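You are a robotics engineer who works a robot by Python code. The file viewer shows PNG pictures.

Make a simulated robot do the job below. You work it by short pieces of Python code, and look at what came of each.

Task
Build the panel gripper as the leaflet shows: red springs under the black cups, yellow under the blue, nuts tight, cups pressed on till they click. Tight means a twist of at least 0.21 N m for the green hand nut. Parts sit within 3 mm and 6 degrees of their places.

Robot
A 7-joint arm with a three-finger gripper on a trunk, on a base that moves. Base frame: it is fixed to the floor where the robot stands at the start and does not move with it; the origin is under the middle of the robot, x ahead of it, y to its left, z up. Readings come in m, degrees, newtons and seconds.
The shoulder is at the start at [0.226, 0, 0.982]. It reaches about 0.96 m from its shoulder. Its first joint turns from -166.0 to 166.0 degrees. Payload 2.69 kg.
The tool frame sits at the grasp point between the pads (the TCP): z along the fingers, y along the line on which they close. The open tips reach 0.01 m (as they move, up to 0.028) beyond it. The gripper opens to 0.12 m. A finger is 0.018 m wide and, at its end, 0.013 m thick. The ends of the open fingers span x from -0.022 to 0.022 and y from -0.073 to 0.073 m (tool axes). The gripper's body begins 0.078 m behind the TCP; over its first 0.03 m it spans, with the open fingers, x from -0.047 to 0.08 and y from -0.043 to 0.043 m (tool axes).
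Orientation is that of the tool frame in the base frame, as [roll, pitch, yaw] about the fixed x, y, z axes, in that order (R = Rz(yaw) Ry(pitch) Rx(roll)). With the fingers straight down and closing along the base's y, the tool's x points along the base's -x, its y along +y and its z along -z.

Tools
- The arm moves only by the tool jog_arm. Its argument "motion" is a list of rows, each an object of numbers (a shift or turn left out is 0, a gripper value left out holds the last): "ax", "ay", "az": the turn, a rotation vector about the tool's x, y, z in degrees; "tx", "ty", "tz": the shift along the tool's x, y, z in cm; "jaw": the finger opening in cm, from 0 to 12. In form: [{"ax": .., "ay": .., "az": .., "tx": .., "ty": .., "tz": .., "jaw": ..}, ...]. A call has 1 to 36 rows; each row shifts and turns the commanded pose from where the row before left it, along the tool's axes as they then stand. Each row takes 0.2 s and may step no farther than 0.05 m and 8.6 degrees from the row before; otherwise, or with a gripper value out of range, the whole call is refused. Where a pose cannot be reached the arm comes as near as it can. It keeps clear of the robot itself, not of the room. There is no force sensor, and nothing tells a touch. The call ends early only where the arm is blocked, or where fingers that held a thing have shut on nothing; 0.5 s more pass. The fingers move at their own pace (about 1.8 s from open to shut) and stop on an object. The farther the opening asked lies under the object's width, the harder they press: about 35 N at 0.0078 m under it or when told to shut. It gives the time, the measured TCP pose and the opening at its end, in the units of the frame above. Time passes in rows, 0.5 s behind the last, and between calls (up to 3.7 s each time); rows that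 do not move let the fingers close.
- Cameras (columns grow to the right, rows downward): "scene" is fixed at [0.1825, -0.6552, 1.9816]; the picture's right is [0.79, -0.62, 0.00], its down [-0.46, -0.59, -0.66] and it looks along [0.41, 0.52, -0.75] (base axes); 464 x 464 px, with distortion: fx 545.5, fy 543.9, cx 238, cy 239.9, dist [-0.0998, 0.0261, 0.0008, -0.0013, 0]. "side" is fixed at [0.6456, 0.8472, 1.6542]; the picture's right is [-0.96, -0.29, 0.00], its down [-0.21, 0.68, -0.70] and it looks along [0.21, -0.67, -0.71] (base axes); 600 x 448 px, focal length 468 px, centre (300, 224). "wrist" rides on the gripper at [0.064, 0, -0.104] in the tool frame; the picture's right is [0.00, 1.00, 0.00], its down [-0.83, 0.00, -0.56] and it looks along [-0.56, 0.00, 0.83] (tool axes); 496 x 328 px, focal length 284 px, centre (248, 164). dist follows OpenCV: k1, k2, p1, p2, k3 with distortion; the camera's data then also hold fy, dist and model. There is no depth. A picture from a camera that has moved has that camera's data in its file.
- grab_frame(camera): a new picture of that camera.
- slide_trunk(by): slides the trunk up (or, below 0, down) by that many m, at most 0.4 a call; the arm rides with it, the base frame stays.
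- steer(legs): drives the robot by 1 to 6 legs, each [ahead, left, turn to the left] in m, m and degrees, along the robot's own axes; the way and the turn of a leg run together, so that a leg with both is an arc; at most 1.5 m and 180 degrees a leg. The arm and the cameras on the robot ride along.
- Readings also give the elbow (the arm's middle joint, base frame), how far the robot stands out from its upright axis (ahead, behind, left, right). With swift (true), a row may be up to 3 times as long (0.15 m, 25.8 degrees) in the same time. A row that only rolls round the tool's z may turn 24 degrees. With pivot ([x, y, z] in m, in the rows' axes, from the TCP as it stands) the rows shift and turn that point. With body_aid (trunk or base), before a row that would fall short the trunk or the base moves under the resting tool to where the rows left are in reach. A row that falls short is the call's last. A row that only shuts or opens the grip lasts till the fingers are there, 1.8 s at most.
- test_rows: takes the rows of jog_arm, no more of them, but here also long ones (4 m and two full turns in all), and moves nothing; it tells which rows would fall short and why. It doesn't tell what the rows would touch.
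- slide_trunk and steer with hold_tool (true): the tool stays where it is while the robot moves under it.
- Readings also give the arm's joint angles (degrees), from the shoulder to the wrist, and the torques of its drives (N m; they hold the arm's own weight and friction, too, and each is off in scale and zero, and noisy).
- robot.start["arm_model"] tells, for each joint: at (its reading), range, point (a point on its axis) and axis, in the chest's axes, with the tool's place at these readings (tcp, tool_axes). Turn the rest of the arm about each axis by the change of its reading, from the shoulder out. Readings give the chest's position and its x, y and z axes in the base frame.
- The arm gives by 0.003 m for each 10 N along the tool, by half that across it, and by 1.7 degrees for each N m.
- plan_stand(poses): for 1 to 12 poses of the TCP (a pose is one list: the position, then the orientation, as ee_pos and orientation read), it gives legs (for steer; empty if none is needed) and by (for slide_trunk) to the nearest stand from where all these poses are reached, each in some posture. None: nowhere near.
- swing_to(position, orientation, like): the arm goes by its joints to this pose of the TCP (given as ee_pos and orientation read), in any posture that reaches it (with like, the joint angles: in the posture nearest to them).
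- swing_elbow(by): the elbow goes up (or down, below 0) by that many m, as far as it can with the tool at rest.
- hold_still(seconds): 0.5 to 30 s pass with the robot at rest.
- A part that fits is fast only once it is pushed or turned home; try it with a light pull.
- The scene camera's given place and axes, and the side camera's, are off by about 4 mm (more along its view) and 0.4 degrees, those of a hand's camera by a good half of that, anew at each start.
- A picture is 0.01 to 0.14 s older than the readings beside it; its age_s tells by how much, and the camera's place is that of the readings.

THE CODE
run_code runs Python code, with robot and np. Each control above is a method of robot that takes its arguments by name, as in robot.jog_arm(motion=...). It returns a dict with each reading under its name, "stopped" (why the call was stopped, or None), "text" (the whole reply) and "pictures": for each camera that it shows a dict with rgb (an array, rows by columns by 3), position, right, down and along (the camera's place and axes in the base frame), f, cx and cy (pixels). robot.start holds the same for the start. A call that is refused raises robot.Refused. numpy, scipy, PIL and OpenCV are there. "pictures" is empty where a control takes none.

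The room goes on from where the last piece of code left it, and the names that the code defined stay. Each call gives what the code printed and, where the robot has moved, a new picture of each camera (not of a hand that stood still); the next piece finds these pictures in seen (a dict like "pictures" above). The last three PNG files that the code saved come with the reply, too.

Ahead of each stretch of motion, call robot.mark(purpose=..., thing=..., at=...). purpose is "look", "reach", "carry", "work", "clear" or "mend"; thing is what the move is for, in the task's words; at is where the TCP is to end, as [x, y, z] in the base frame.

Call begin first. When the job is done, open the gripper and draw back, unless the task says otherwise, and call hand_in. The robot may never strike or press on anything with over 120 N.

Request:
begin()

```text
The code runs in /workdir/runs/start0.
clock: 0.0
ee_pos: [0.3442, -0.2522, 1.0909]
orientation: [180.0, -0.1, 179.9]
opening: 0.1199
joint angles: [-4.9, 115.6, 44.2, 115.7, 43.2, 113.2, 48.1]
joint torques: [0.92, 10.88, -6.22, -5.31, -0.08, -0.03, -0.01]
elbow: [0.5403, 0.0021, 1.1611]
trunk travel left (down, up): [-0.559, 0.054]
robot x, y, heading: [-0.0037, -0.0003, 0.1]
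stands out: [0.619, 0.306, 0.306, 0.334]
chest position: [0.1265, -0.0003, 0.9832]
chest axes: [[1.0, 0.0, 0.0], [0.0, 1.0, 0.0], [0.0, 0.0, 1.0]]
at 0 s; pictures: scene, wrist, side
```

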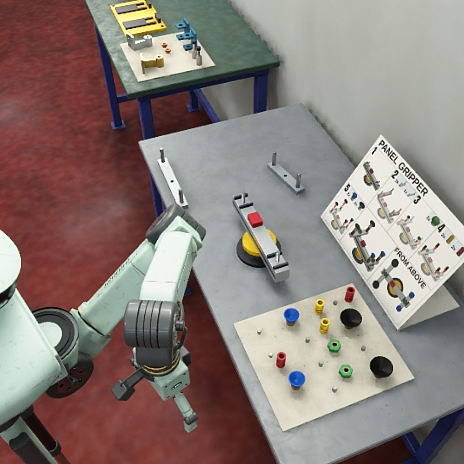

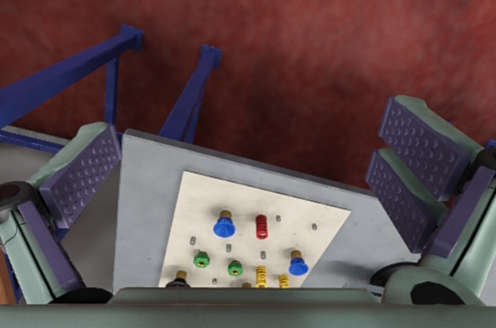

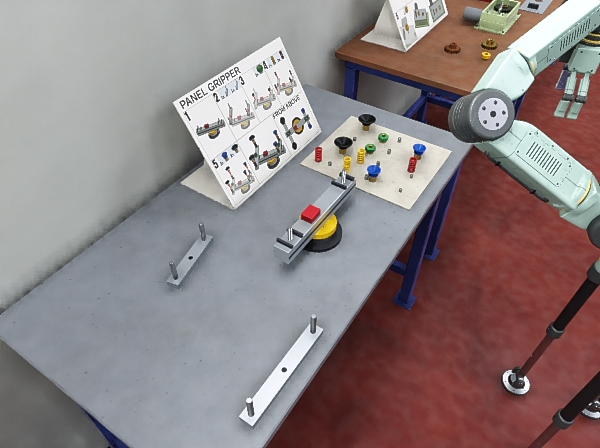

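```python
from PIL import Image
import cv2
print(robot.start.keys())
print(robot.start['arm_model'])
P=robot.start['pictures']
for k,v in P.items():
    print(k,{a:(b if a!='rgb' else b.shape) for a,b in v.items()})
def crop(img,box,s,name):
    im=Image.fromarray(img).crop(box); im=im.resize((int(im.width*s),int(im.height*s)),Image.LANCZOS); im.save(name)
crop(P['scene']['rgb'],(310,125,464,335),6,'a.png')
crop(P['side']['rgb'],(165,30,335,215),6,'b.png')
crop(P['scene']['rgb'],(220,170,430,435),4.5,'c.png')
```

```text
dict_keys(['stopped', 'text', 'clock', 'ee_pos', 'orientation', 'opening', 'joint angles', 'joint torques', 'elbow', 'trunk travel left (down, up)', 'robot x, y, heading', 'stands out', 'chest position', 'chest axes', 'pictures', 'arm_model'])
{'at': [-4.88, 115.59, 44.25, 115.7, 43.21, 113.23, 48.1], 'range': [[-164.0, 164.0], [-66.0, 124.0], [-147.0, 147.0], [2.0, 147.0], [-164.0, 164.0], [-115.0, 115.0], [-172.0, 172.0]], 'point': [[0.1, 0.0, 0.1], [0.1, 0.0, 0.0], [0.1971, 0.0083, 0.0467], [0.4147, 0.0021, 0.1783], [0.3687, -0.0852, 0.2474], [0.2184, -0.2525, 0.3441], [0.2184, -0.2525, 0.2741]], 'axis': [[0.0, 0.0, -1.0], [0.085, -0.9964, 0.0], [0.8986, 0.0767, 0.432], [0.3612, -0.6881, -0.6293], [-0.6141, -0.6834, 0.3948], [0.7438, -0.6684, -0.0003], [-0.0005, -0.0002, -1.0]], 'slides': [False, False, False, False, False, False, False], 'tcp': [0.2183, -0.2525, 0.1087], 'tool_axes': [[-1.0, 0.0008, 0.0005], [0.0008, 1.0, -0.0002], [-0.0005, -0.0002, -1.0]]}
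scene {'position': array([ 0.1825, -0.6552,  1.9816]), 'right': array([ 0.7875, -0.6163,  0.    ]), 'down': array([-0.4618, -0.5901, -0.6623]), 'along': array([ 0.4081,  0.5216, -0.7493]), 'f': 545.5, 'cx': 238.0, 'cy': 239.9, 'fy': 543.9, 'dist': array([-0.0998,  0.0261,  0.0008, -0.0013,  0.    ]), 'model': 'radial', 'age_s': 0.089, 'rgb': (464, 464, 3)}
wrist {'position': array([ 0.282 , -0.2529,  1.1938]), 'right': array([-4.1e-03,  1.0e+00,  6.0e-04]), 'down': array([0.8317, 0.003 , 0.5552]), 'along': array([ 0.5552,  0.0028, -0.8317]), 'f': 284.2, 'cx': 248.0, 'cy': 164.0, 'age_s': 0.019, 'rgb': (328, 496, 3)}
side {'position': array([0.6456, 0.8472, 1.6542]), 'right': array([-0.956 , -0.2935,  0.    ]), 'down': array([-0.2088,  0.68  , -0.7029]), 'along': array([ 0.2063, -0.6719, -0.7113]), 'f': 467.7, 'cx': 300.0, 'cy': 224.0, 'age_s': 0.097, 'rgb': (448, 600, 3)}
at 0 s; pictures: a.png, b.png, c.png
```

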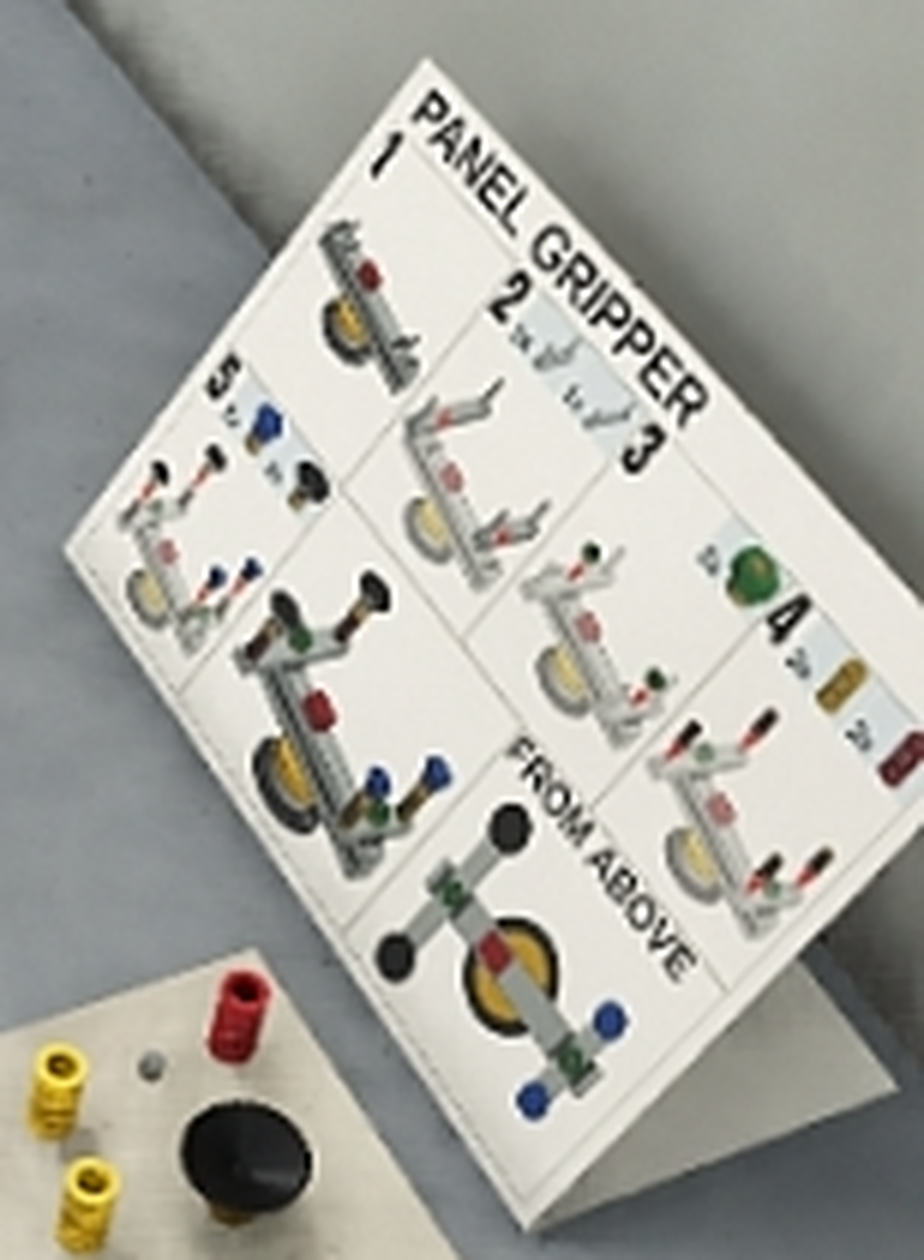

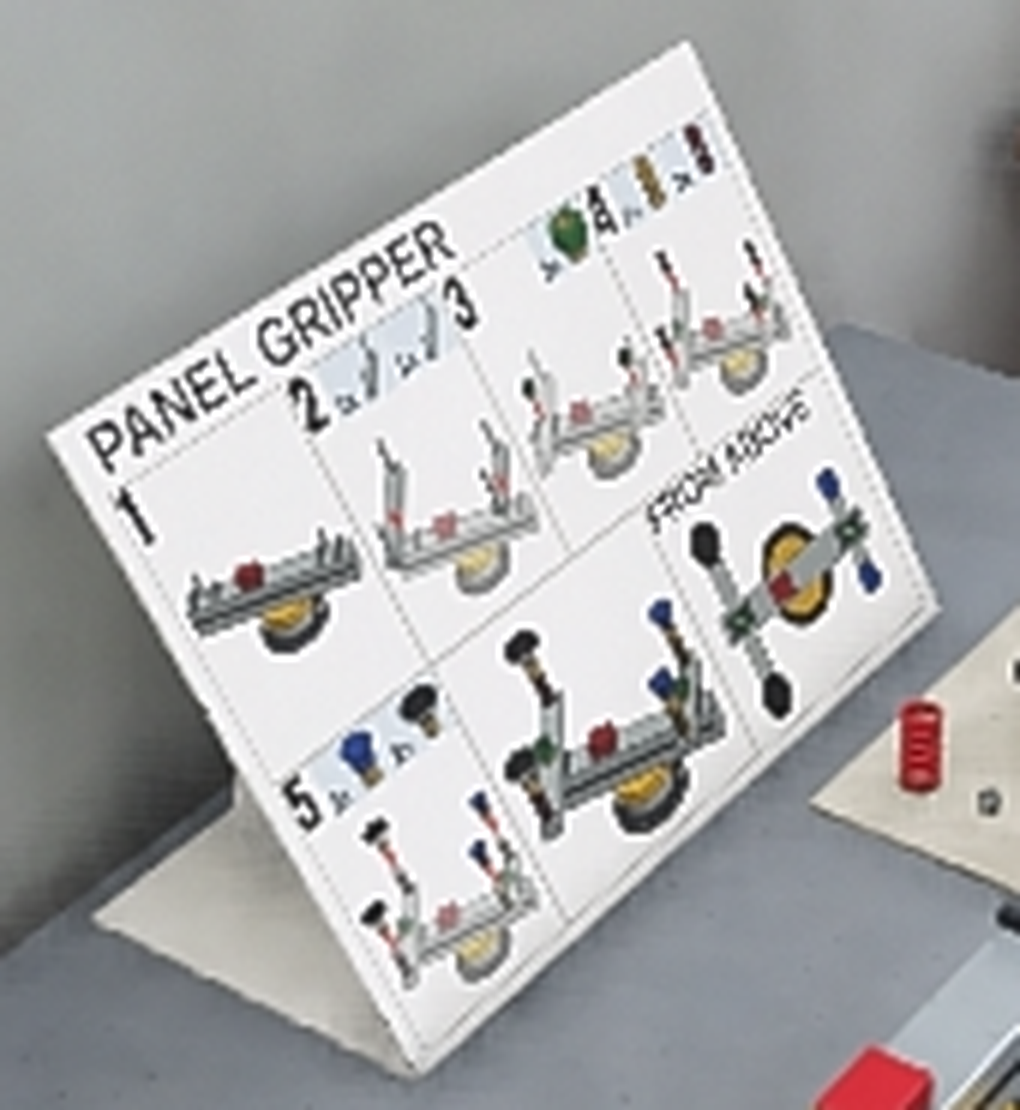

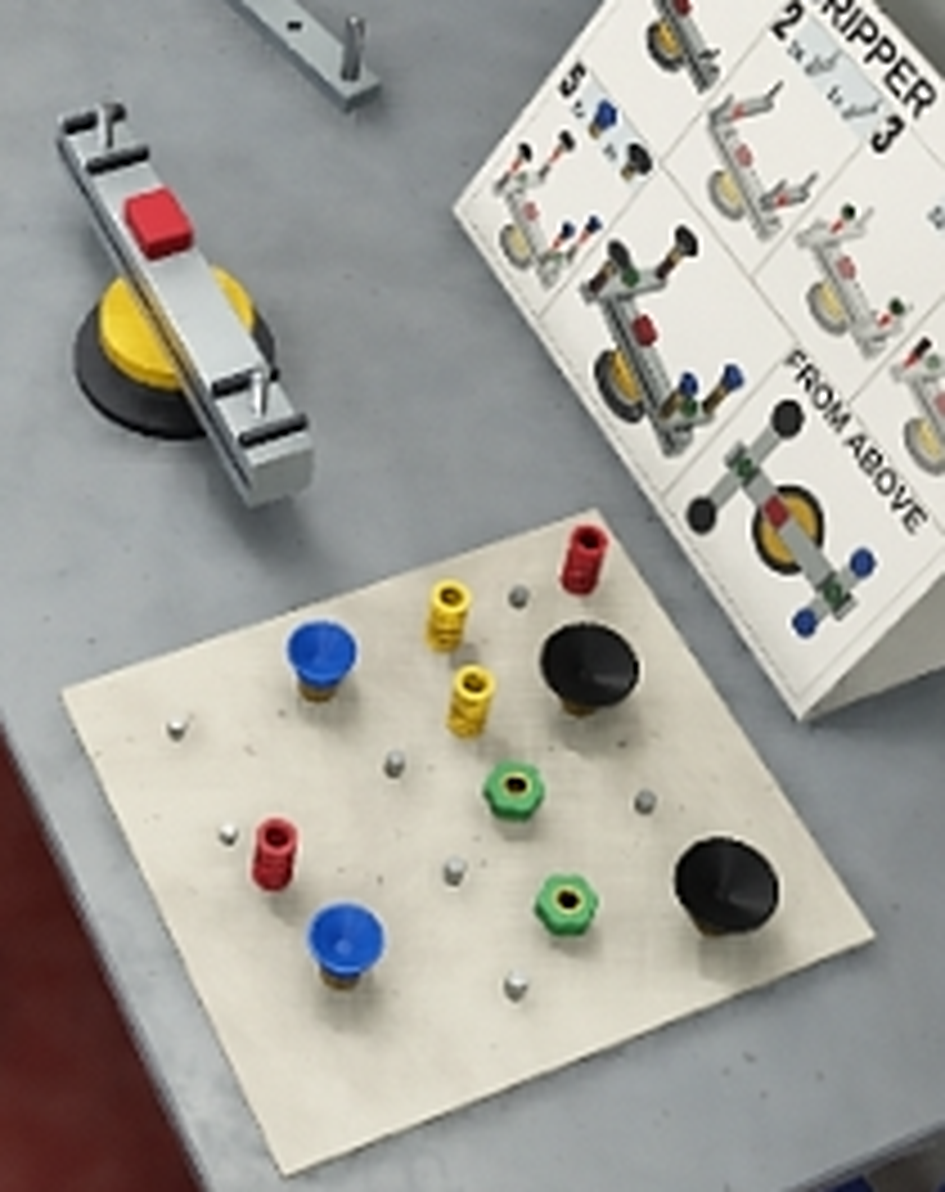

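```python
def grab(cam):
    return robot.grab_frame(camera=cam)['pictures'][cam]
fr=[grab('scene') for i in range(6)]
print([np.abs(f['rgb'].astype(float)-fr[0]['rgb']).mean() for f in fr])
SC=dict(fr[0]); SC['rgb']=np.mean([f['rgb'] for f in fr],0).round().astype(np.uint8)
fr=[grab('side') for i in range(6)]
print([np.abs(f['rgb'].astype(float)-fr[0]['rgb']).mean() for f in fr])
SD=dict(fr[0]); SD['rgb']=np.mean([f['rgb'] for f in fr],0).round().astype(np.uint8)
src=np.float32([[173,101.5],[279.5,36.5],[321.5,131],[234,209.5]])
dst=np.float32([[0,0],[1200,0],[1200,900],[0,900]])
H=cv2.getPerspectiveTransform(src,dst)
Image.fromarray(cv2.warpPerspective(SD['rgb'],H,(1200,900),flags=cv2.INTER_CUBIC)).save('a.png')
crop(SD['rgb'],(260,100,460,280),5.5,'b.png')
crop(SD['rgb'],(150,205,350,440),5,'c.png')
```

```text
[np.float64(0.0), np.float64(0.7997392736821245), np.float64(0.7982715269520412), np.float64(0.8005552046175188), np.float64(0.7999591260404281), np.float64(0.7977327338485929)]
[np.float64(0.0), np.float64(0.7945994543650794), np.float64(0.7956795634920635), np.float64(0.7953521825396825), np.float64(0.7965414186507936), np.float64(0.7961805555555556)]
at 0 s; pictures: a.png, b.png, c.png
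```

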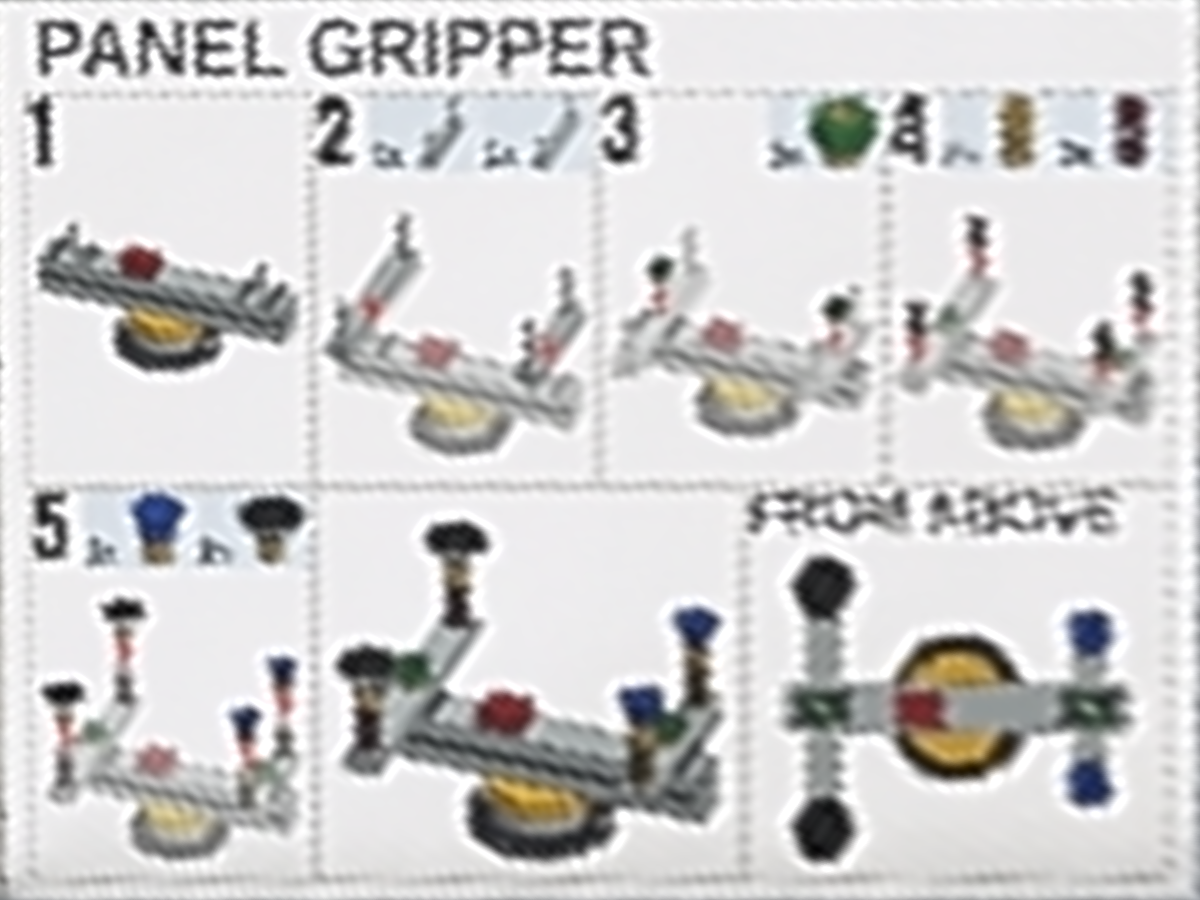

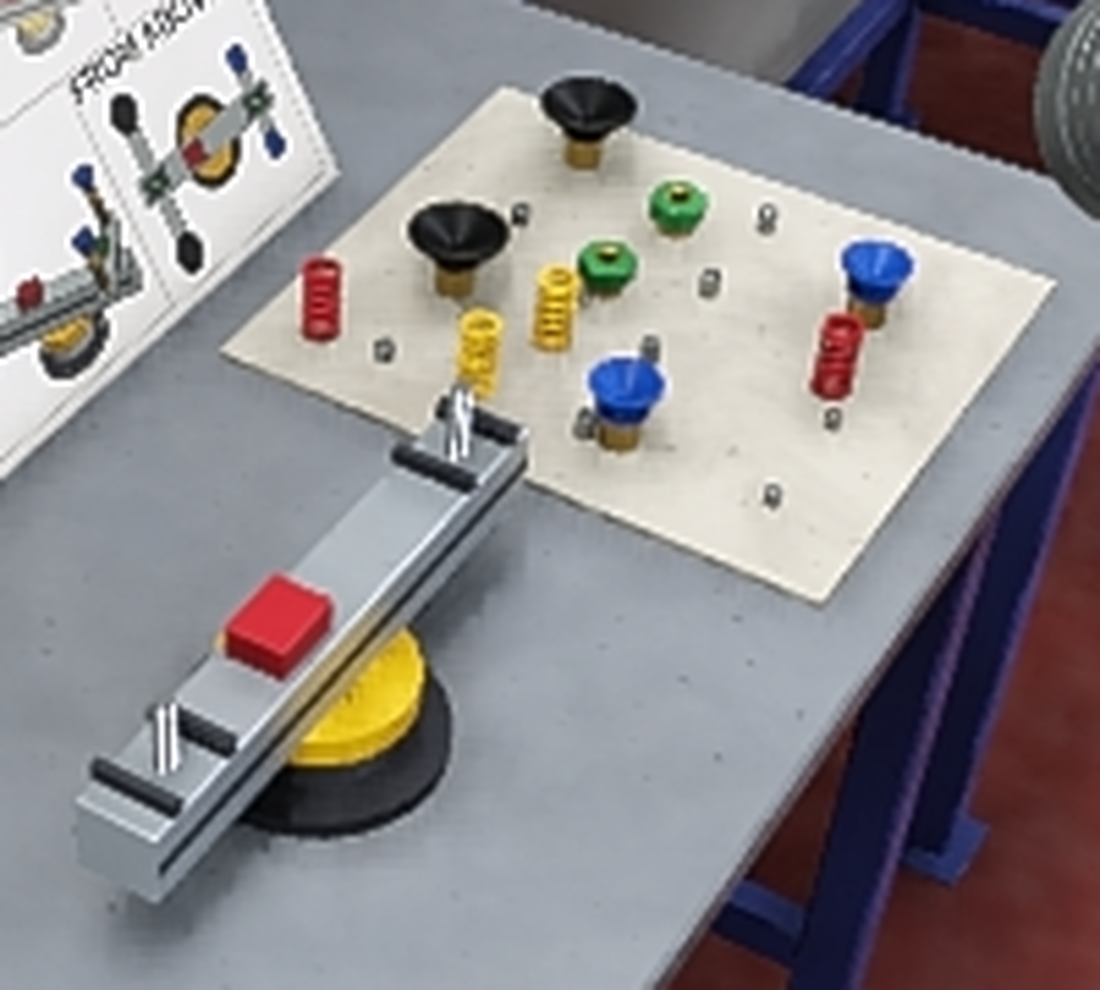

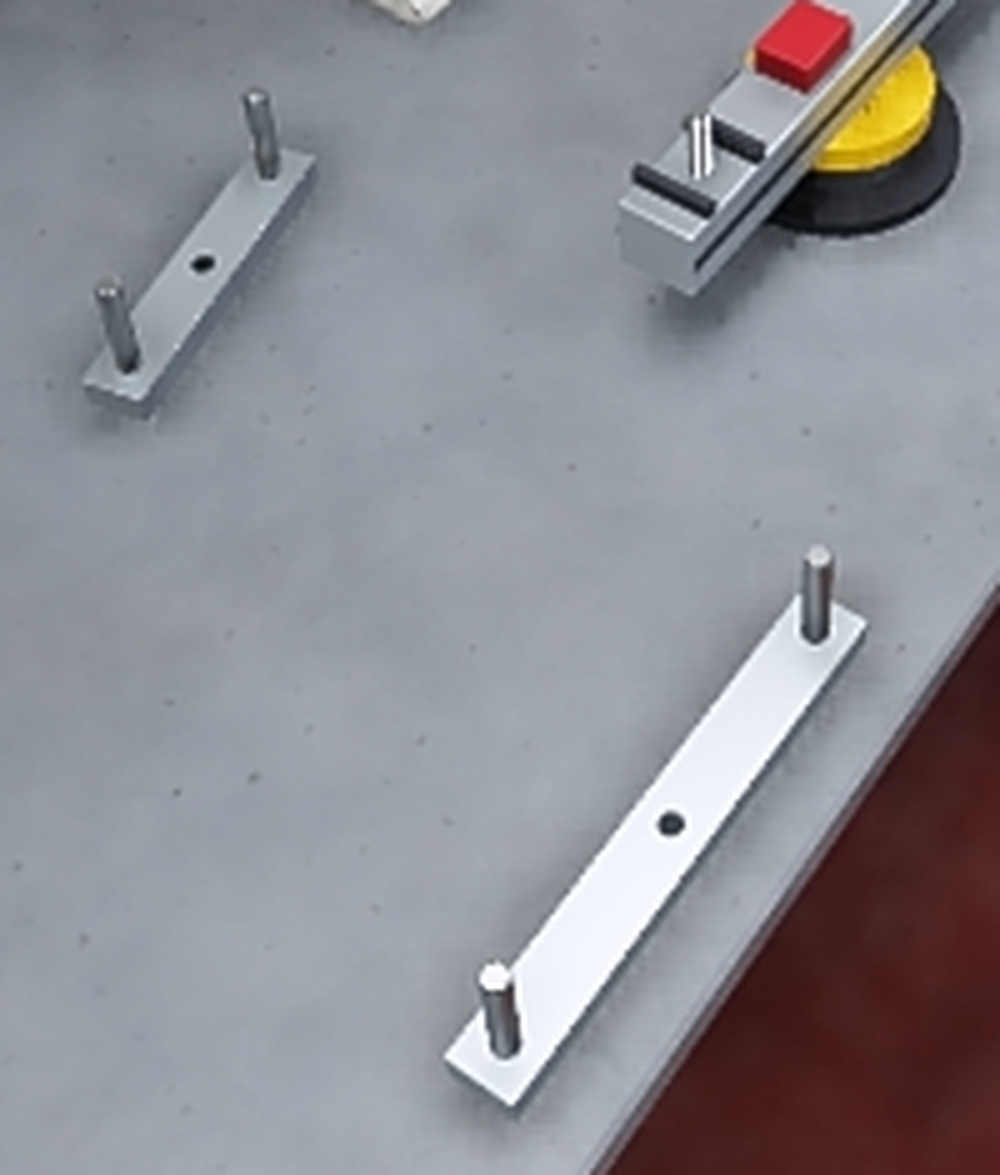

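```python
from scipy.spatial.transform import Rotation as Rot
from scipy.optimize import least_squares
from PIL import ImageDraw
W0=P['wrist']
def camR(c): 
    R=np.array([c['right'],c['down'],c['along']],float)
    u,s,vt=np.linalg.svd(R); return u@vt
def proj(c,X):
    X=np.atleast_2d(np.array(X,float)); Y=(X-c['position'])@camR(c).T
    x=Y[:,0]/Y[:,2]; y=Y[:,1]/Y[:,2]
    if 'dist' in c:
        k1,k2,p1,p2,k3=c['dist']; r2=x*x+y*y; d=1+k1*r2+k2*r2**2+k3*r2**3
        x,y=x*d+2*p1*x*y+p2*(r2+2*x*x), y*d+p1*(r2+2*y*y)+2*p2*x*y
    return np.stack([c['f']*x+c['cx'],c.get('fy',c['f'])*y+c['cy']],1)
def ray(c,uv):
    x=(uv[0]-c['cx'])/c['f']; y=(uv[1]-c['cy'])/c.get('fy',c['f'])
    if 'dist' in c:
        x,y=cv2.undistortPoints(np.array([[[x,y]]],float),np.eye(3),np.array(c['dist']))[0,0]
    d=camR(c).T@np.array([x,y,1.]); return d/np.linalg.norm(d)
def onz(c,uv,z):
    d=ray(c,uv); return c['position']+d*(z-c['position'][2])/d[2]
def tri(obs):
    A=np.zeros((3,3)); b=np.zeros(3)
    for c,uv in obs:
        d=ray(c,uv); M=np.eye(3)-np.outer(d,d); A+=M; b+=M@c['position']
    X=np.linalg.solve(A,b)
    return X,[np.round(proj(c,X)[0]-uv,1) for c,uv in obs]
def zoom(c,box,s,name=None,step=10,pts=None,lines=None):
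    img=c['rgb'] if isinstance(c,dict) else c
    im=Image.fromarray(img).crop(box); im=im.resize((int(im.width*s),int(im.height*s)),Image.BICUBIC)
    d=ImageDraw.Draw(im)
    if step:
        for u in range((box[0]//step+1)*step,box[2],step):
            x=(u-box[0])*s; d.line([(x,0),(x,8)],fill=(255,255,0)); d.text((x+2,8),str(u),fill=(255,255,0))
            for v in range((box[1]//step+1)*step,box[3],step):
                y=(v-box[1])*s; d.line([(x-2,y),(x+2,y)],fill=(0,255,255)); d.line([(x,y-2),(x,y+2)],fill=(0,255,255))
        for v in range((box[1]//step+1)*step,box[3],step):
            y=(v-box[1])*s; d.line([(0,y),(8,y)],fill=(255,255,0)); d.text((10,y-5),str(v),fill=(255,255,0))
    if pts is not None:
        for p in pts:
            x=(p[0]-box[0])*s; y=(p[1]-box[1])*s
            d.line([(x-5,y),(x+5,y)],fill=(255,0,255)); d.line([(x,y-5),(x,y+5)],fill=(255,0,255))
    if lines is not None:
        for L in lines:
            d.line([((p[0]-box[0])*s,(p[1]-box[1])*s) for p in L],fill=(255,0,255))
    if name: im.save(name)
    return im
def mont(ims,name,cols=None):
    cols=cols or len(ims); w=max(i.width for i in ims); h=max(i.height for i in ims); rows=-(-len(ims)//cols)
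    M=Image.new('RGB',(w*cols,h*rows))
    for k,i in enumerate(ims): M.paste(i,((k%cols)*w,(k//cols)*h))
    M.save(name)
np.set_printoptions(precision=4,suppress=True,linewidth=160)
mont([zoom(SC,(145,140,205,215),10),zoom(SC,(255,140,315,215),10)],'a.png')
zoom(SC,(220,185,300,290),10,'b.png')
zoom(W0,(150,160,360,300),6,'c.png')
```

```text
at 0 s; pictures: a.png, b.png, c.png
```

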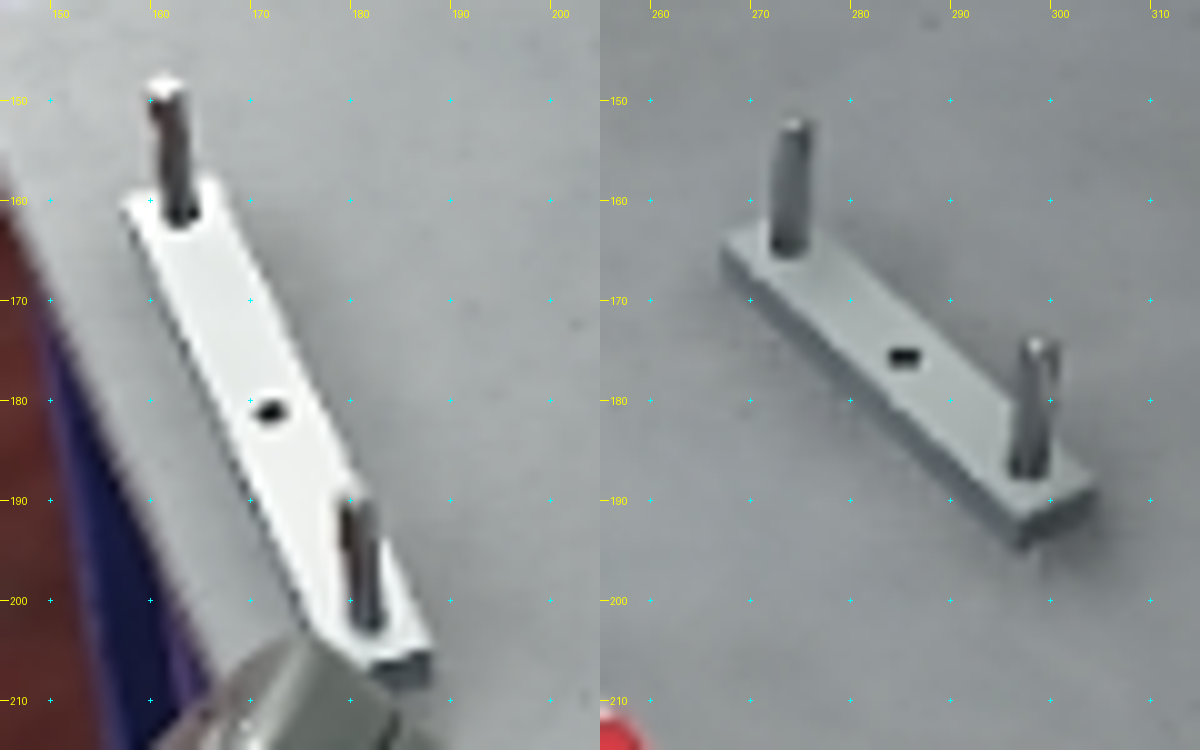

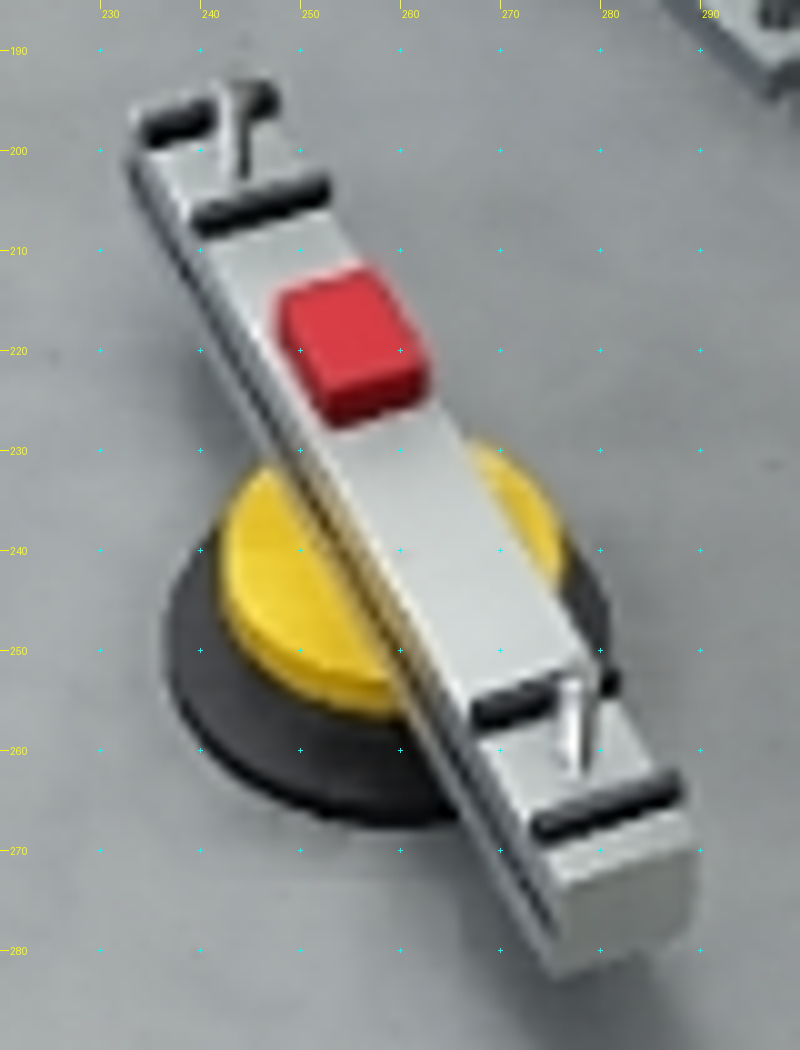

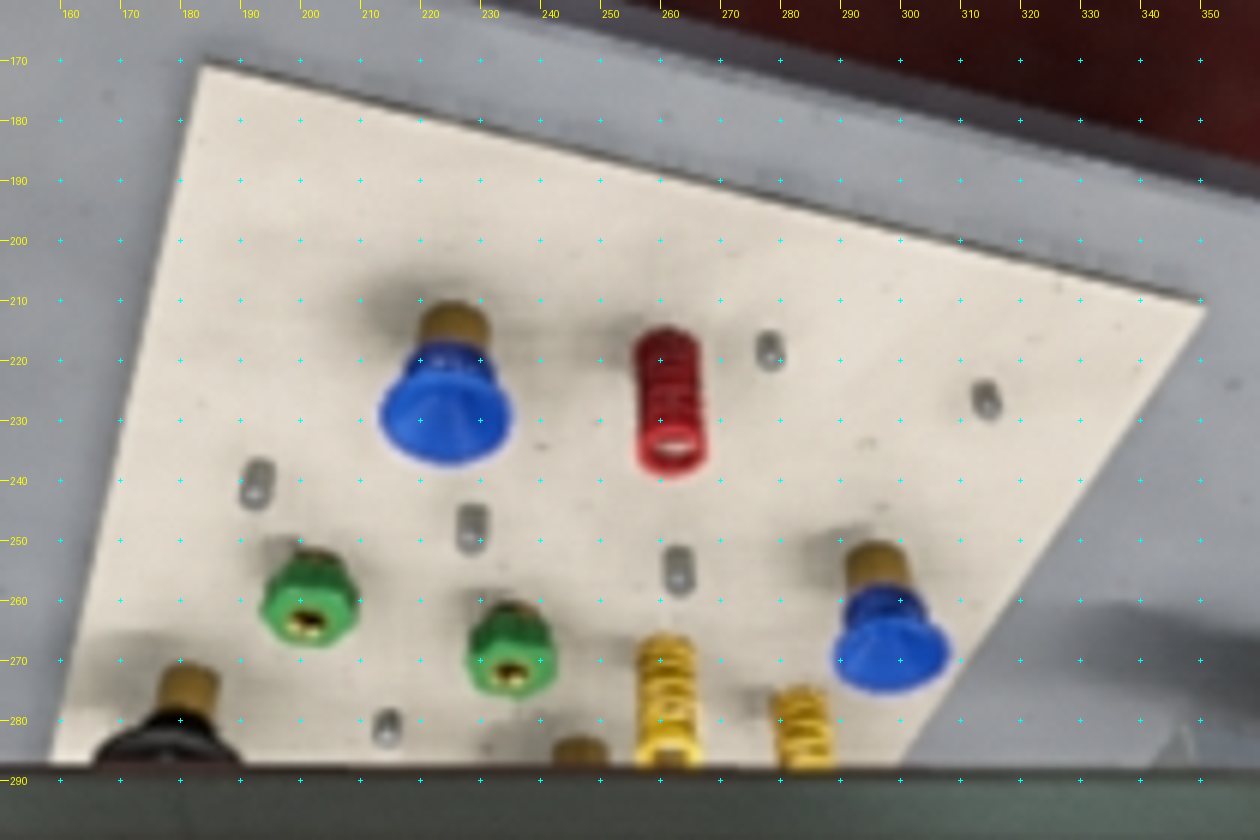

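```python
zoom(SC,(228,275,420,435),7,'a.png')
zoom(SD,(295,108,458,215),8,'b.png')
mont([zoom(SD,(160,215,225,295),8),zoom(SD,(270,190,335,270),8),zoom(SD,(275,305,340,385),8),zoom(SD,(230,355,295,435),8)],'c.png',2)
```

```text
at 0 s; pictures: a.png, b.png, c.png
```

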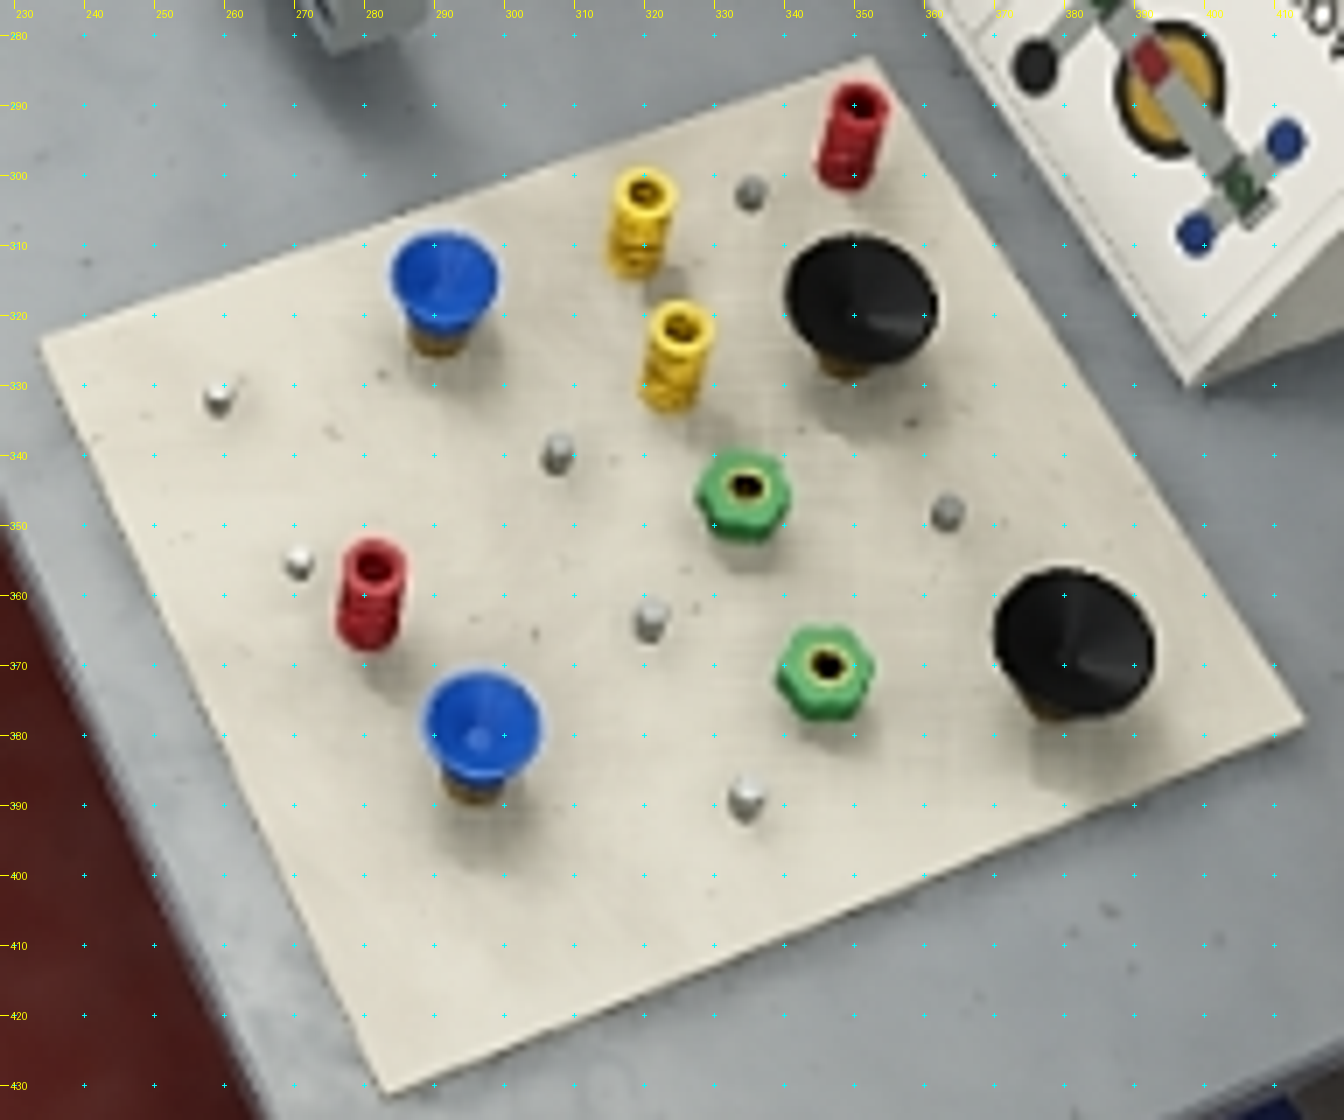

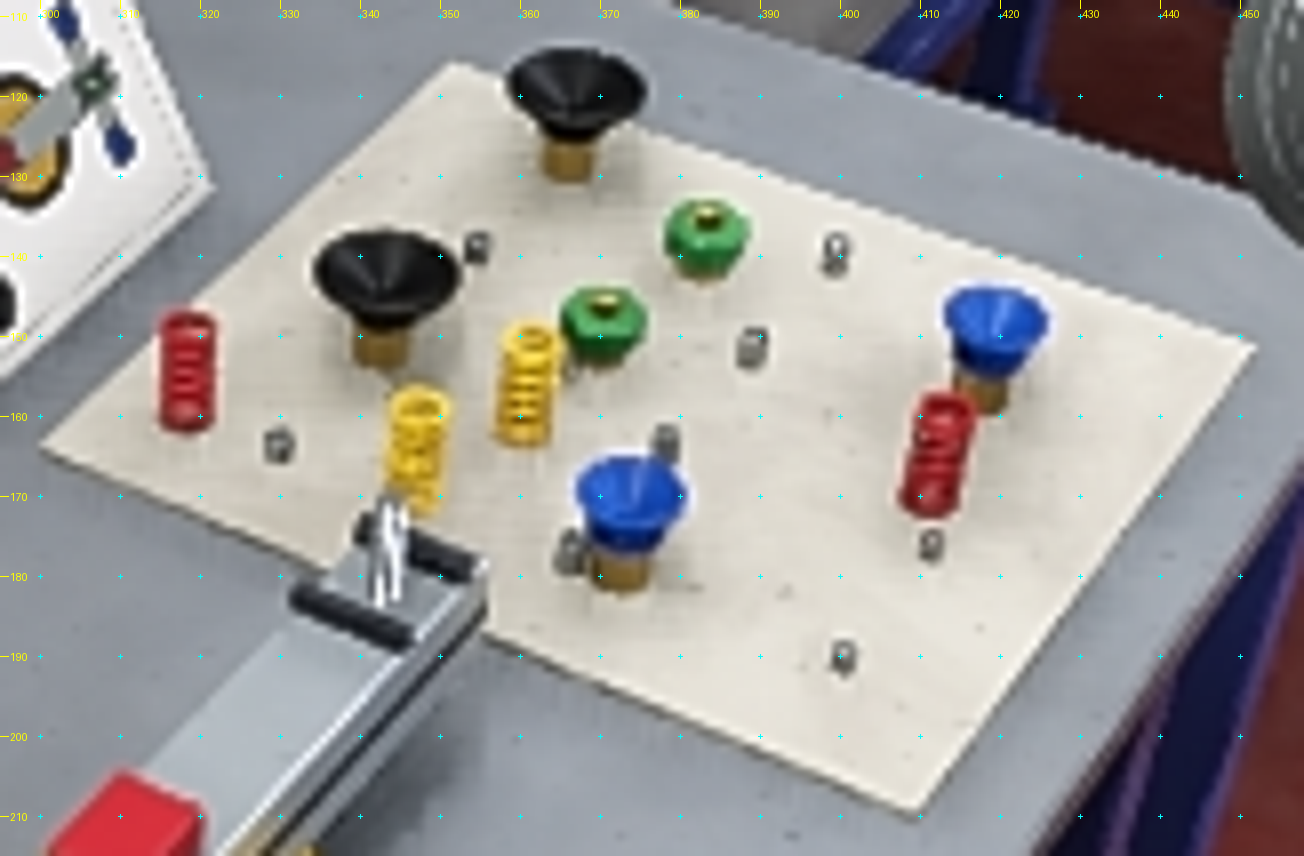

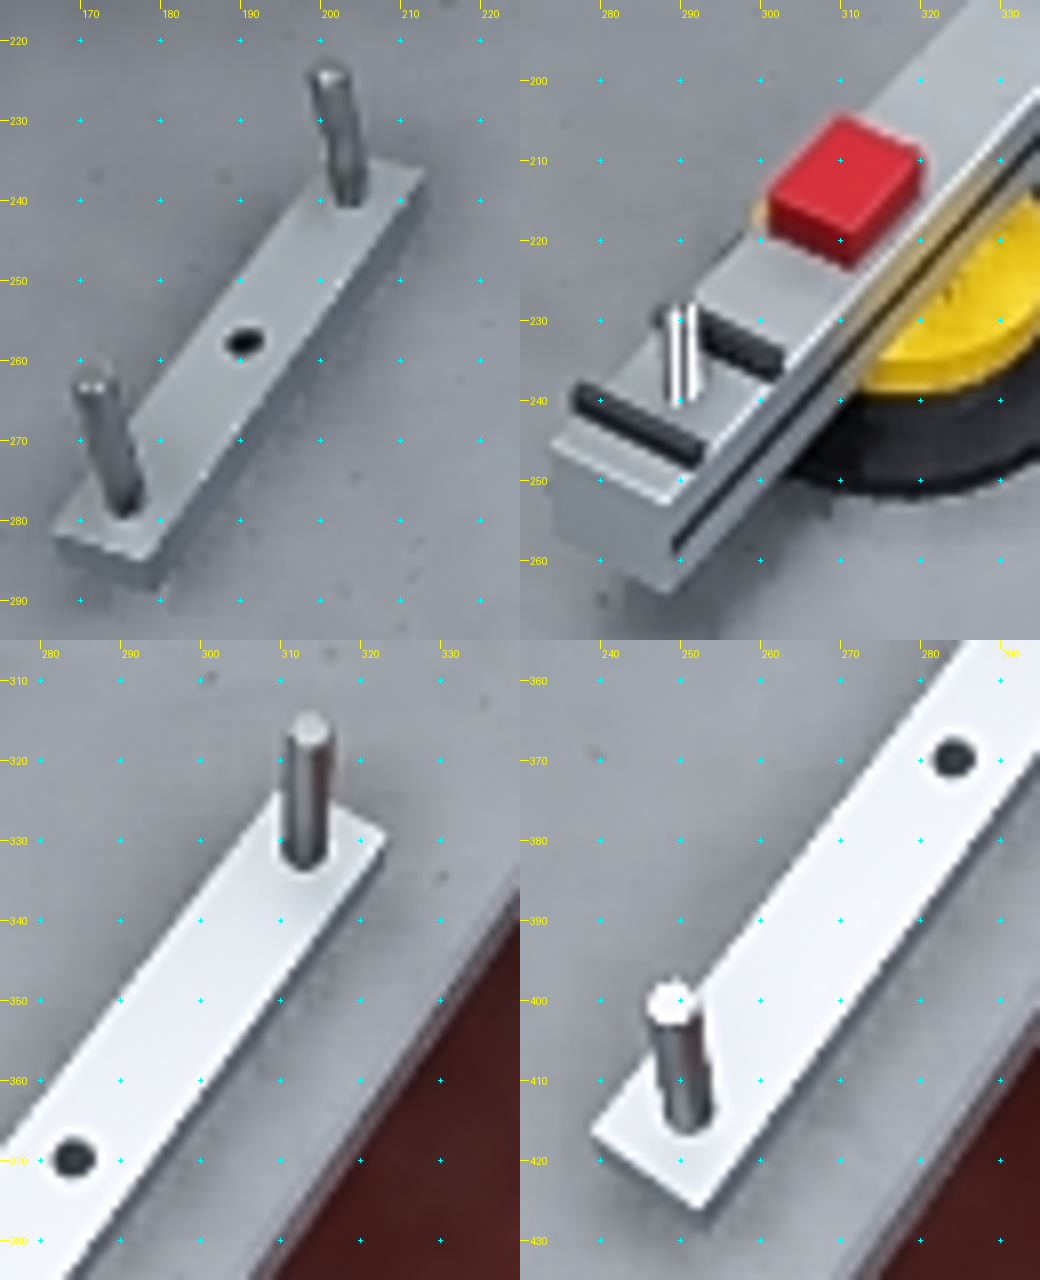

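```python
sc=lambda x,y:(228+x/7,275+y/7)
sd=lambda x,y:(295+x/8,108+y/8)
w0=lambda x,y:(150+x/6,160+y/6)
OBS={
'm1':{'SC':sc(38,343),'SD':sd(917,815),'W0':w0(1209,309)},
'm2':{'SC':sc(872,56),'SD':sd(37,446)},
'm3':{'SC':sc(1307,718),'SD':sd(452,60)},
'm4':{'SC':sc(386,1097),'SD':sd(1258,346),'W0':w0(202,65)},
'blueA':{'SC':sc(445,278),'SD':sd(632,491),'W0':w0(892,654)},
'blueB':{'SC':sc(482,724),'SD':sd(996,319),'W0':w0(446,417)},
'blackA':{'SC':sc(862,300),'SD':sd(387,271)},
'blackB':{'SC':sc(1075,643),'SD':sd(577,88)},
'nutA':{'SC':sc(747,486),'SD':sd(605,304),'W0':w0(511,673)},
'nutB':{'SC':sc(828,665),'SD':sd(707,217),'W0':w0(307,622)},
'redA':{'SC':sc(861,103),'SD':sd(188,326)},
'redB':{'SC':sc(374,566),'SD':sd(948,409),'W0':w0(672,450)},
'yelA':{'SC':sc(645,192),'SD':sd(421,404)},
'yelB':{'SC':sc(682,327),'SD':sd(533,340)},
'p1':{'SC':sc(219,399),'SD':sd(844,657),'W0':w0(987,400)},
'p2':{'SC':sc(299,563),'SD':sd(932,545),'W0':w0(770,351)},
'p3':{'SC':sc(558,454),'SD':sd(665,443),'W0':w0(679,571)},
'p4':{'SC':sc(651,621),'SD':sd(752,347),'W0':w0(472,529)},
'p5':{'SC':sc(746,799),'SD':sd(836,254),'W0':w0(257,484)},
'p6':{'SC':sc(947,512),'SD':sd(477,248),'W0':w0(388,728)},
'p7':{'SC':sc(751,193),'SD':sd(279,445)},
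'Lh':{'SC':(172.0,181.1),'SD':(284.2,369.8)},
'Lp1':{'SC':(161.4,148.6),'SD':(249.0,400.3)},
'Lp2':{'SC':(180.3,188.8),'SD':(313.7,316.1)},
'Lc1':{'SC':(157.0,160.3),'SD':(252.3,426.3)},
'Sh':{'SC':(285.4,175.7),'SD':(190.5,257.7)},
'Sp1':{'SC':(274.6,152.2),'SD':(171.7,262.5)},
'Sp2':{'SC':(298.9,174.3),'SD':(201.1,224.0)},
'Sc1':{'SC':(267.0,164.4),'SD':(177.8,285.2)},
'Sc2':{'SC':(297.2,191.5),'SD':(213.3,236.5)},
'redblk':{'SC':(255.4,217.6),'SD':(310.6,212.0)},
'st1':{'SC':(243.7,193.3),'SD':(290.3,228.3)},
'st2':{'SC':(277.9,252.2),'SD':(344.0,170.4)},
'bc1':{'SC':(274.7,273.2),'SD':(356.2,178.4)},
}
CAMS={'SC':SC,'SD':SD,'W0':W0}
for k,o in OBS.items():
    X,e=tri([(CAMS[c],np.array(uv)) for c,uv in o.items()]); print(k,X,e)
def adj(c,p):
    c=dict(c); R=camR(c); R2=Rot.from_rotvec(p[3:6]).as_matrix()@R
    c['position']=c['position']+R.T@p[:3]; c['right'],c['down'],c['along']=R2; return c
def bundle(OBS,CAMS,extra=None,verbose=True):
    names=list(OBS); X0=np.array([tri([(CAMS[c],np.array(uv)) for c,uv in OBS[k].items()])[0] for k in names])
    wn=[c for c in CAMS if c[0]=='W']
    def cams(p):
        cs={'SC':adj(CAMS['SC'],p[0:6]),'SD':adj(CAMS['SD'],p[6:12])}
        for i,c in enumerate(wn): cs[c]=adj(CAMS[c],p[12:18]+p[18+6*i:24+6*i])
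        return cs
    n0=18+6*len(wn)
    def f(p):
        cs=cams(p); X=p[n0:].reshape(-1,3); r=[]
        for cn,c in cs.items():
            idx=[i for i,k in enumerate(names) if cn in OBS[k]]
            if idx: r.append(((proj(c,X[idx])-np.array([OBS[names[i]][cn] for i in idx]))/(0.35 if cn[0]=='S' else 0.5)).ravel())
        s=np.array([.003,.003,.005,*np.radians([.3,.3,.3])])
        r+=[p[0:6]/s,p[6:12]/s,p[12:18]/(s*.55)]
        for i in range(len(wn)): r.append(p[18+6*i:24+6*i]/np.array([.0003]*3+[np.radians(.07)]*3))
        if extra: r.append(extra(dict(zip(names,X))))
        return np.concatenate(r)
    s=least_squares(f,np.r_[np.zeros(n0),X0.ravel()],x_scale=0.001,loss='soft_l1')
    p=s.x
    if verbose: print('cost',s.cost,len(s.fun)); [print(p[i:i+3]*1000,np.degrees(p[i+3:i+6])) for i in (0,6,12)]
    return dict(zip(names,p[n0:].reshape(-1,3))),cams(p),p
def extra(X):
    r=[]
    for g in (['m1','m2','m3','m4'],['blueA','blueB'],['blackA','blackB'],['nutA','nutB'],['redA','redB','yelA','yelB'],['Lh','Sh','Lc1','Sc1','Sc2'],['Lp1','Lp2','Sp1','Sp2'],['st1','st2']):
        z=np.array([X[k][2] for k in g]); r+=list((z-z.mean())/0.0005)
    return np.array(r)
X,CS,pp=bundle(OBS,CAMS,extra)
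for k in X: print(k,X[k],[np.round(proj(CS[c],X[k])[0]-uv,1) for c,uv in OBS[k].items()])
```

```text
m1 [ 0.6306 -0.0667  0.8246] [array([0.7, 0.7]), array([0.4, 0.4]), array([1.1, 1. ])]
m2 [ 0.9556 -0.1606  0.8298] [array([ 0.2, -0.2]), array([0.2, 0.2])]
m3 [ 0.8698 -0.447   0.8309] [array([ 0.1, -0.1]), array([0.1, 0.1])]
m4 [ 0.5444 -0.353   0.8256] [array([0.2, 0.8]), array([0.5, 0.4]), array([0.5, 1.7])]
blueA [ 0.7437 -0.1537  0.8624] [array([0.8, 1.1]), array([0.5, 0.8]), array([1.2, 1.9])]
blueB [ 0.6387 -0.2889  0.8619] [array([0.5, 1.2]), array([0.5, 0.5]), array([1.1, 1.9])]
blackA [ 0.8515 -0.249   0.8664] [array([ 0.3, -0.2]), array([0.2, 0.2])]
blackB [ 0.8103 -0.3869  0.8657] [array([ 0.2, -0.1]), array([0.1, 0.1])]
nutA [ 0.7747 -0.2744  0.8482] [array([0.6, 1.2]), array([0.5, 0.9]), array([0.8, 2.2])]
nutB [ 0.7486 -0.3396  0.8479] [array([0.7, 1.1]), array([0.6, 0.9]), array([0.7, 2.1])]
redA [ 0.9095 -0.1906  0.8708] [array([ 0.2, -0.2]), array([0.2, 0.2])]
redB [ 0.6479 -0.2257  0.8659] [array([0.7, 1.2]), array([0.6, 0.7]), array([1.2, 2. ])]
yelA [ 0.8212 -0.1706  0.871 ] [array([ 0.3, -0.2]), array([0.3, 0.2])]
yelB [ 0.7924 -0.2192  0.8698] [array([ 0.3, -0.2]), array([0.3, 0.2])]
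p1 [ 0.6637 -0.1284  0.8308] [array([0.8, 1.1]), array([0.6, 0.7]), array([1.3, 1.6])]
p2 [ 0.6434 -0.1954  0.8311] [array([0.8, 1.1]), array([0.6, 0.6]), array([1.2, 1.7])]
p3 [ 0.7405 -0.2195  0.8338] [array([0.8, 1. ]), array([0.7, 0.9]), array([0.9, 2. ])]
p4 [ 0.721  -0.2863  0.8329] [array([0.6, 1.1]), array([0.5, 0.7]), array([0.8, 1.9])]
p5 [ 0.7003 -0.353   0.8329] [array([0.6, 1. ]), array([0.6, 0.8]), array([0.7, 1.9])]
p6 [ 0.8305 -0.3196  0.831 ] [array([0.6, 1.3]), array([0.4, 0.8]), array([0.9, 2. ])]
p7 [ 0.8718 -0.1794  0.8352] [array([ 0.3, -0.2]), array([0.3, 0.2])]
Lh [0.7948 0.4553 0.8423] [array([ 0.6, -0.3]), array([1. , 0.7])]
Lp1 [0.8233 0.5502 0.8964] [array([ 0.6, -0.4]), array([1.1, 0.8])]
Lp2 [0.7663 0.3602 0.896 ] [array([ 0.5, -0.3]), array([0.8, 0.5])]
Lc1 [0.8133 0.5697 0.8413] [array([ 0.9, -0.5]), array([1.5, 1.1])]
Sh [1.0861 0.2578 0.8429] [array([ 0.3, -0.3]), array([0.4, 0.4])]
Sp1 [1.0903 0.319  0.895 ] [array([ 0.2, -0.2]), array([0.3, 0.2])]
Sp2 [1.0809 0.1963 0.8944] [array([ 0.2, -0.2]), array([0.3, 0.3])]
Sc1 [1.0773 0.3359 0.8414] [array([ 0.4, -0.4]), array([0.7, 0.5])]
Sc2 [1.0653 0.1814 0.8431] [array([ 0., -0.]), array([0.1, 0. ])]
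redblk [0.845  0.115  0.9246] [array([ 0.2, -0.1]), array([0.2, 0.1])]
st1 [0.8673 0.1937 0.9426] [array([ 0.2, -0.1]), array([0.2, 0.2])]
st2 [ 0.802  -0.0266  0.9444] [array([ 0.5, -0.3]), array([0.5, 0.4])]
bc1 [ 0.7737 -0.051   0.9067] [array([ 0.6, -0.4]), array([0.6, 0.5])]
cost 14.435132416982318 211
[0.3408 1.7919 1.156 ] [ 0.1384 -0.1597 -0.1555]
[-0.1665 -0.3597 -1.9317] [0.2322 0.0114 0.0659]
[ 0.202   0.1486 -0.3442] [0.0446 0.0181 0.0731]
m1 [ 0.6315 -0.0675  0.8207] [array([-0.3, -0.3]), array([-0.1, -0.4]), array([-0.2, -0.4])]
m2 [ 0.9582 -0.1646  0.8208] [array([-0.1,  0. ]), array([-0.1, -0. ])]
m3 [ 0.872  -0.4518  0.8209] [array([-0.1,  0.2]), array([-0.3,  0.1])]
m4 [ 0.5454 -0.3551  0.8207] [array([-0.1, -0.1]), array([-0.1, -0.2]), array([-0.1, -0.1])]
blueA [ 0.7451 -0.1549  0.8579] [array([-0.,  0.]), array([-0. ,  0.1]), array([-0.1, -0. ])]
blueB [ 0.6399 -0.2906  0.8577] [array([0., 0.]), array([ 0. , -0.2]), array([0.2, 0. ])]
blackA [ 0.8533 -0.253   0.8579] [array([0., 0.]), array([-0. ,  0.1])]
blackB [ 0.8116 -0.3912  0.8578] [array([-0.1,  0. ]), array([-0. , -0.1])]
nutA [ 0.7765 -0.2761  0.8434] [array([-0.,  0.]), array([-0. ,  0.2]), array([-0.1,  0.2])]
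nutB [ 0.75   -0.3415  0.8433] [array([ 0.1, -0.1]), array([0.2, 0.1]), array([-0.1,  0.1])]
redA [ 0.9118 -0.1947  0.8622] [array([-0. ,  0.1]), array([-0.1,  0. ])]
redB [ 0.6489 -0.227   0.862 ] [array([0., 0.]), array([ 0.2, -0.1]), array([0.2, 0.3])]
yelA [ 0.8229 -0.1743  0.8623] [array([0. , 0.1]), array([-0.1,  0.2])]
yelB [ 0.7938 -0.223   0.8621] [array([-0., -0.]), array([-0. , -0.1])]
p1 [ 0.6649 -0.1294  0.8264] [array([0., 0.]), array([ 0., -0.]), array([ 0.1, -0. ])]
p2 [ 0.6446 -0.1966  0.8264] [array([0.1, 0. ]), array([ 0., -0.]), array([ 0.1, -0. ])]
p3 [ 0.742  -0.2209  0.8291] [array([ 0.1, -0.1]), array([0.2, 0.2]), array([-0.1,  0.1])]
p4 [ 0.7225 -0.288   0.8281] [array([ 0.1, -0.1]), array([0.1, 0. ]), array([-0. , -0.1])]
p5 [ 0.7017 -0.355   0.828 ] [array([ 0.1, -0.1]), array([0.1, 0. ]), array([ 0. , -0.1])]
p6 [ 0.8324 -0.3215  0.8263] [array([0. , 0.1]), array([ 0., -0.]), array([0.2, 0.1])]
p7 [ 0.8738 -0.1832  0.8267] [array([-0.,  0.]), array([-0., -0.])]
Lh [0.7976 0.454  0.8322] [array([0. , 0.1]), array([-0.,  0.])]
Lp1 [0.8268 0.5494 0.8859] [array([0.1, 0.1]), array([-0. ,  0.1])]
Lp2 [0.7685 0.3577 0.886 ] [array([0.1, 0.5]), array([-0.1,  0.1])]
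Lc1 [0.8169 0.5697 0.832 ] [array([ 0.2, -0.5]), array([0.2, 0. ])]
Sh [1.0913 0.2551 0.8322] [array([ 0.1, -0. ]), array([0.1, 0.1])]
Sp1 [1.0952 0.3169 0.8856] [array([-0.2, -0.1]), array([-0. , -0.2])]
Sp2 [1.0852 0.1935 0.8856] [array([-0.1, -0.2]), array([ 0. , -0.1])]
Sc1 [1.0824 0.3341 0.832 ] [array([ 0.1, -0.5]), array([ 0.1, -0. ])]
Sc2 [1.0698 0.1782 0.8322] [array([-0.2,  0.4]), array([-0.2, -0.1])]
redblk [0.8471 0.1119 0.9167] [array([-0.3,  0.2]), array([-0.2, -0.2])]
st1 [0.8694 0.1909 0.9357] [array([-0.4, -0.1]), array([-0.1, -0.4])]
st2 [ 0.8039 -0.0301  0.9362] [array([0.2, 0.1]), array([-0. ,  0.4])]
bc1 [ 0.7751 -0.0544  0.8993] [array([ 0.3, -0.2]), array([0.2, 0.2])]
at 0 s; pictures: none, as the robot has not moved
```

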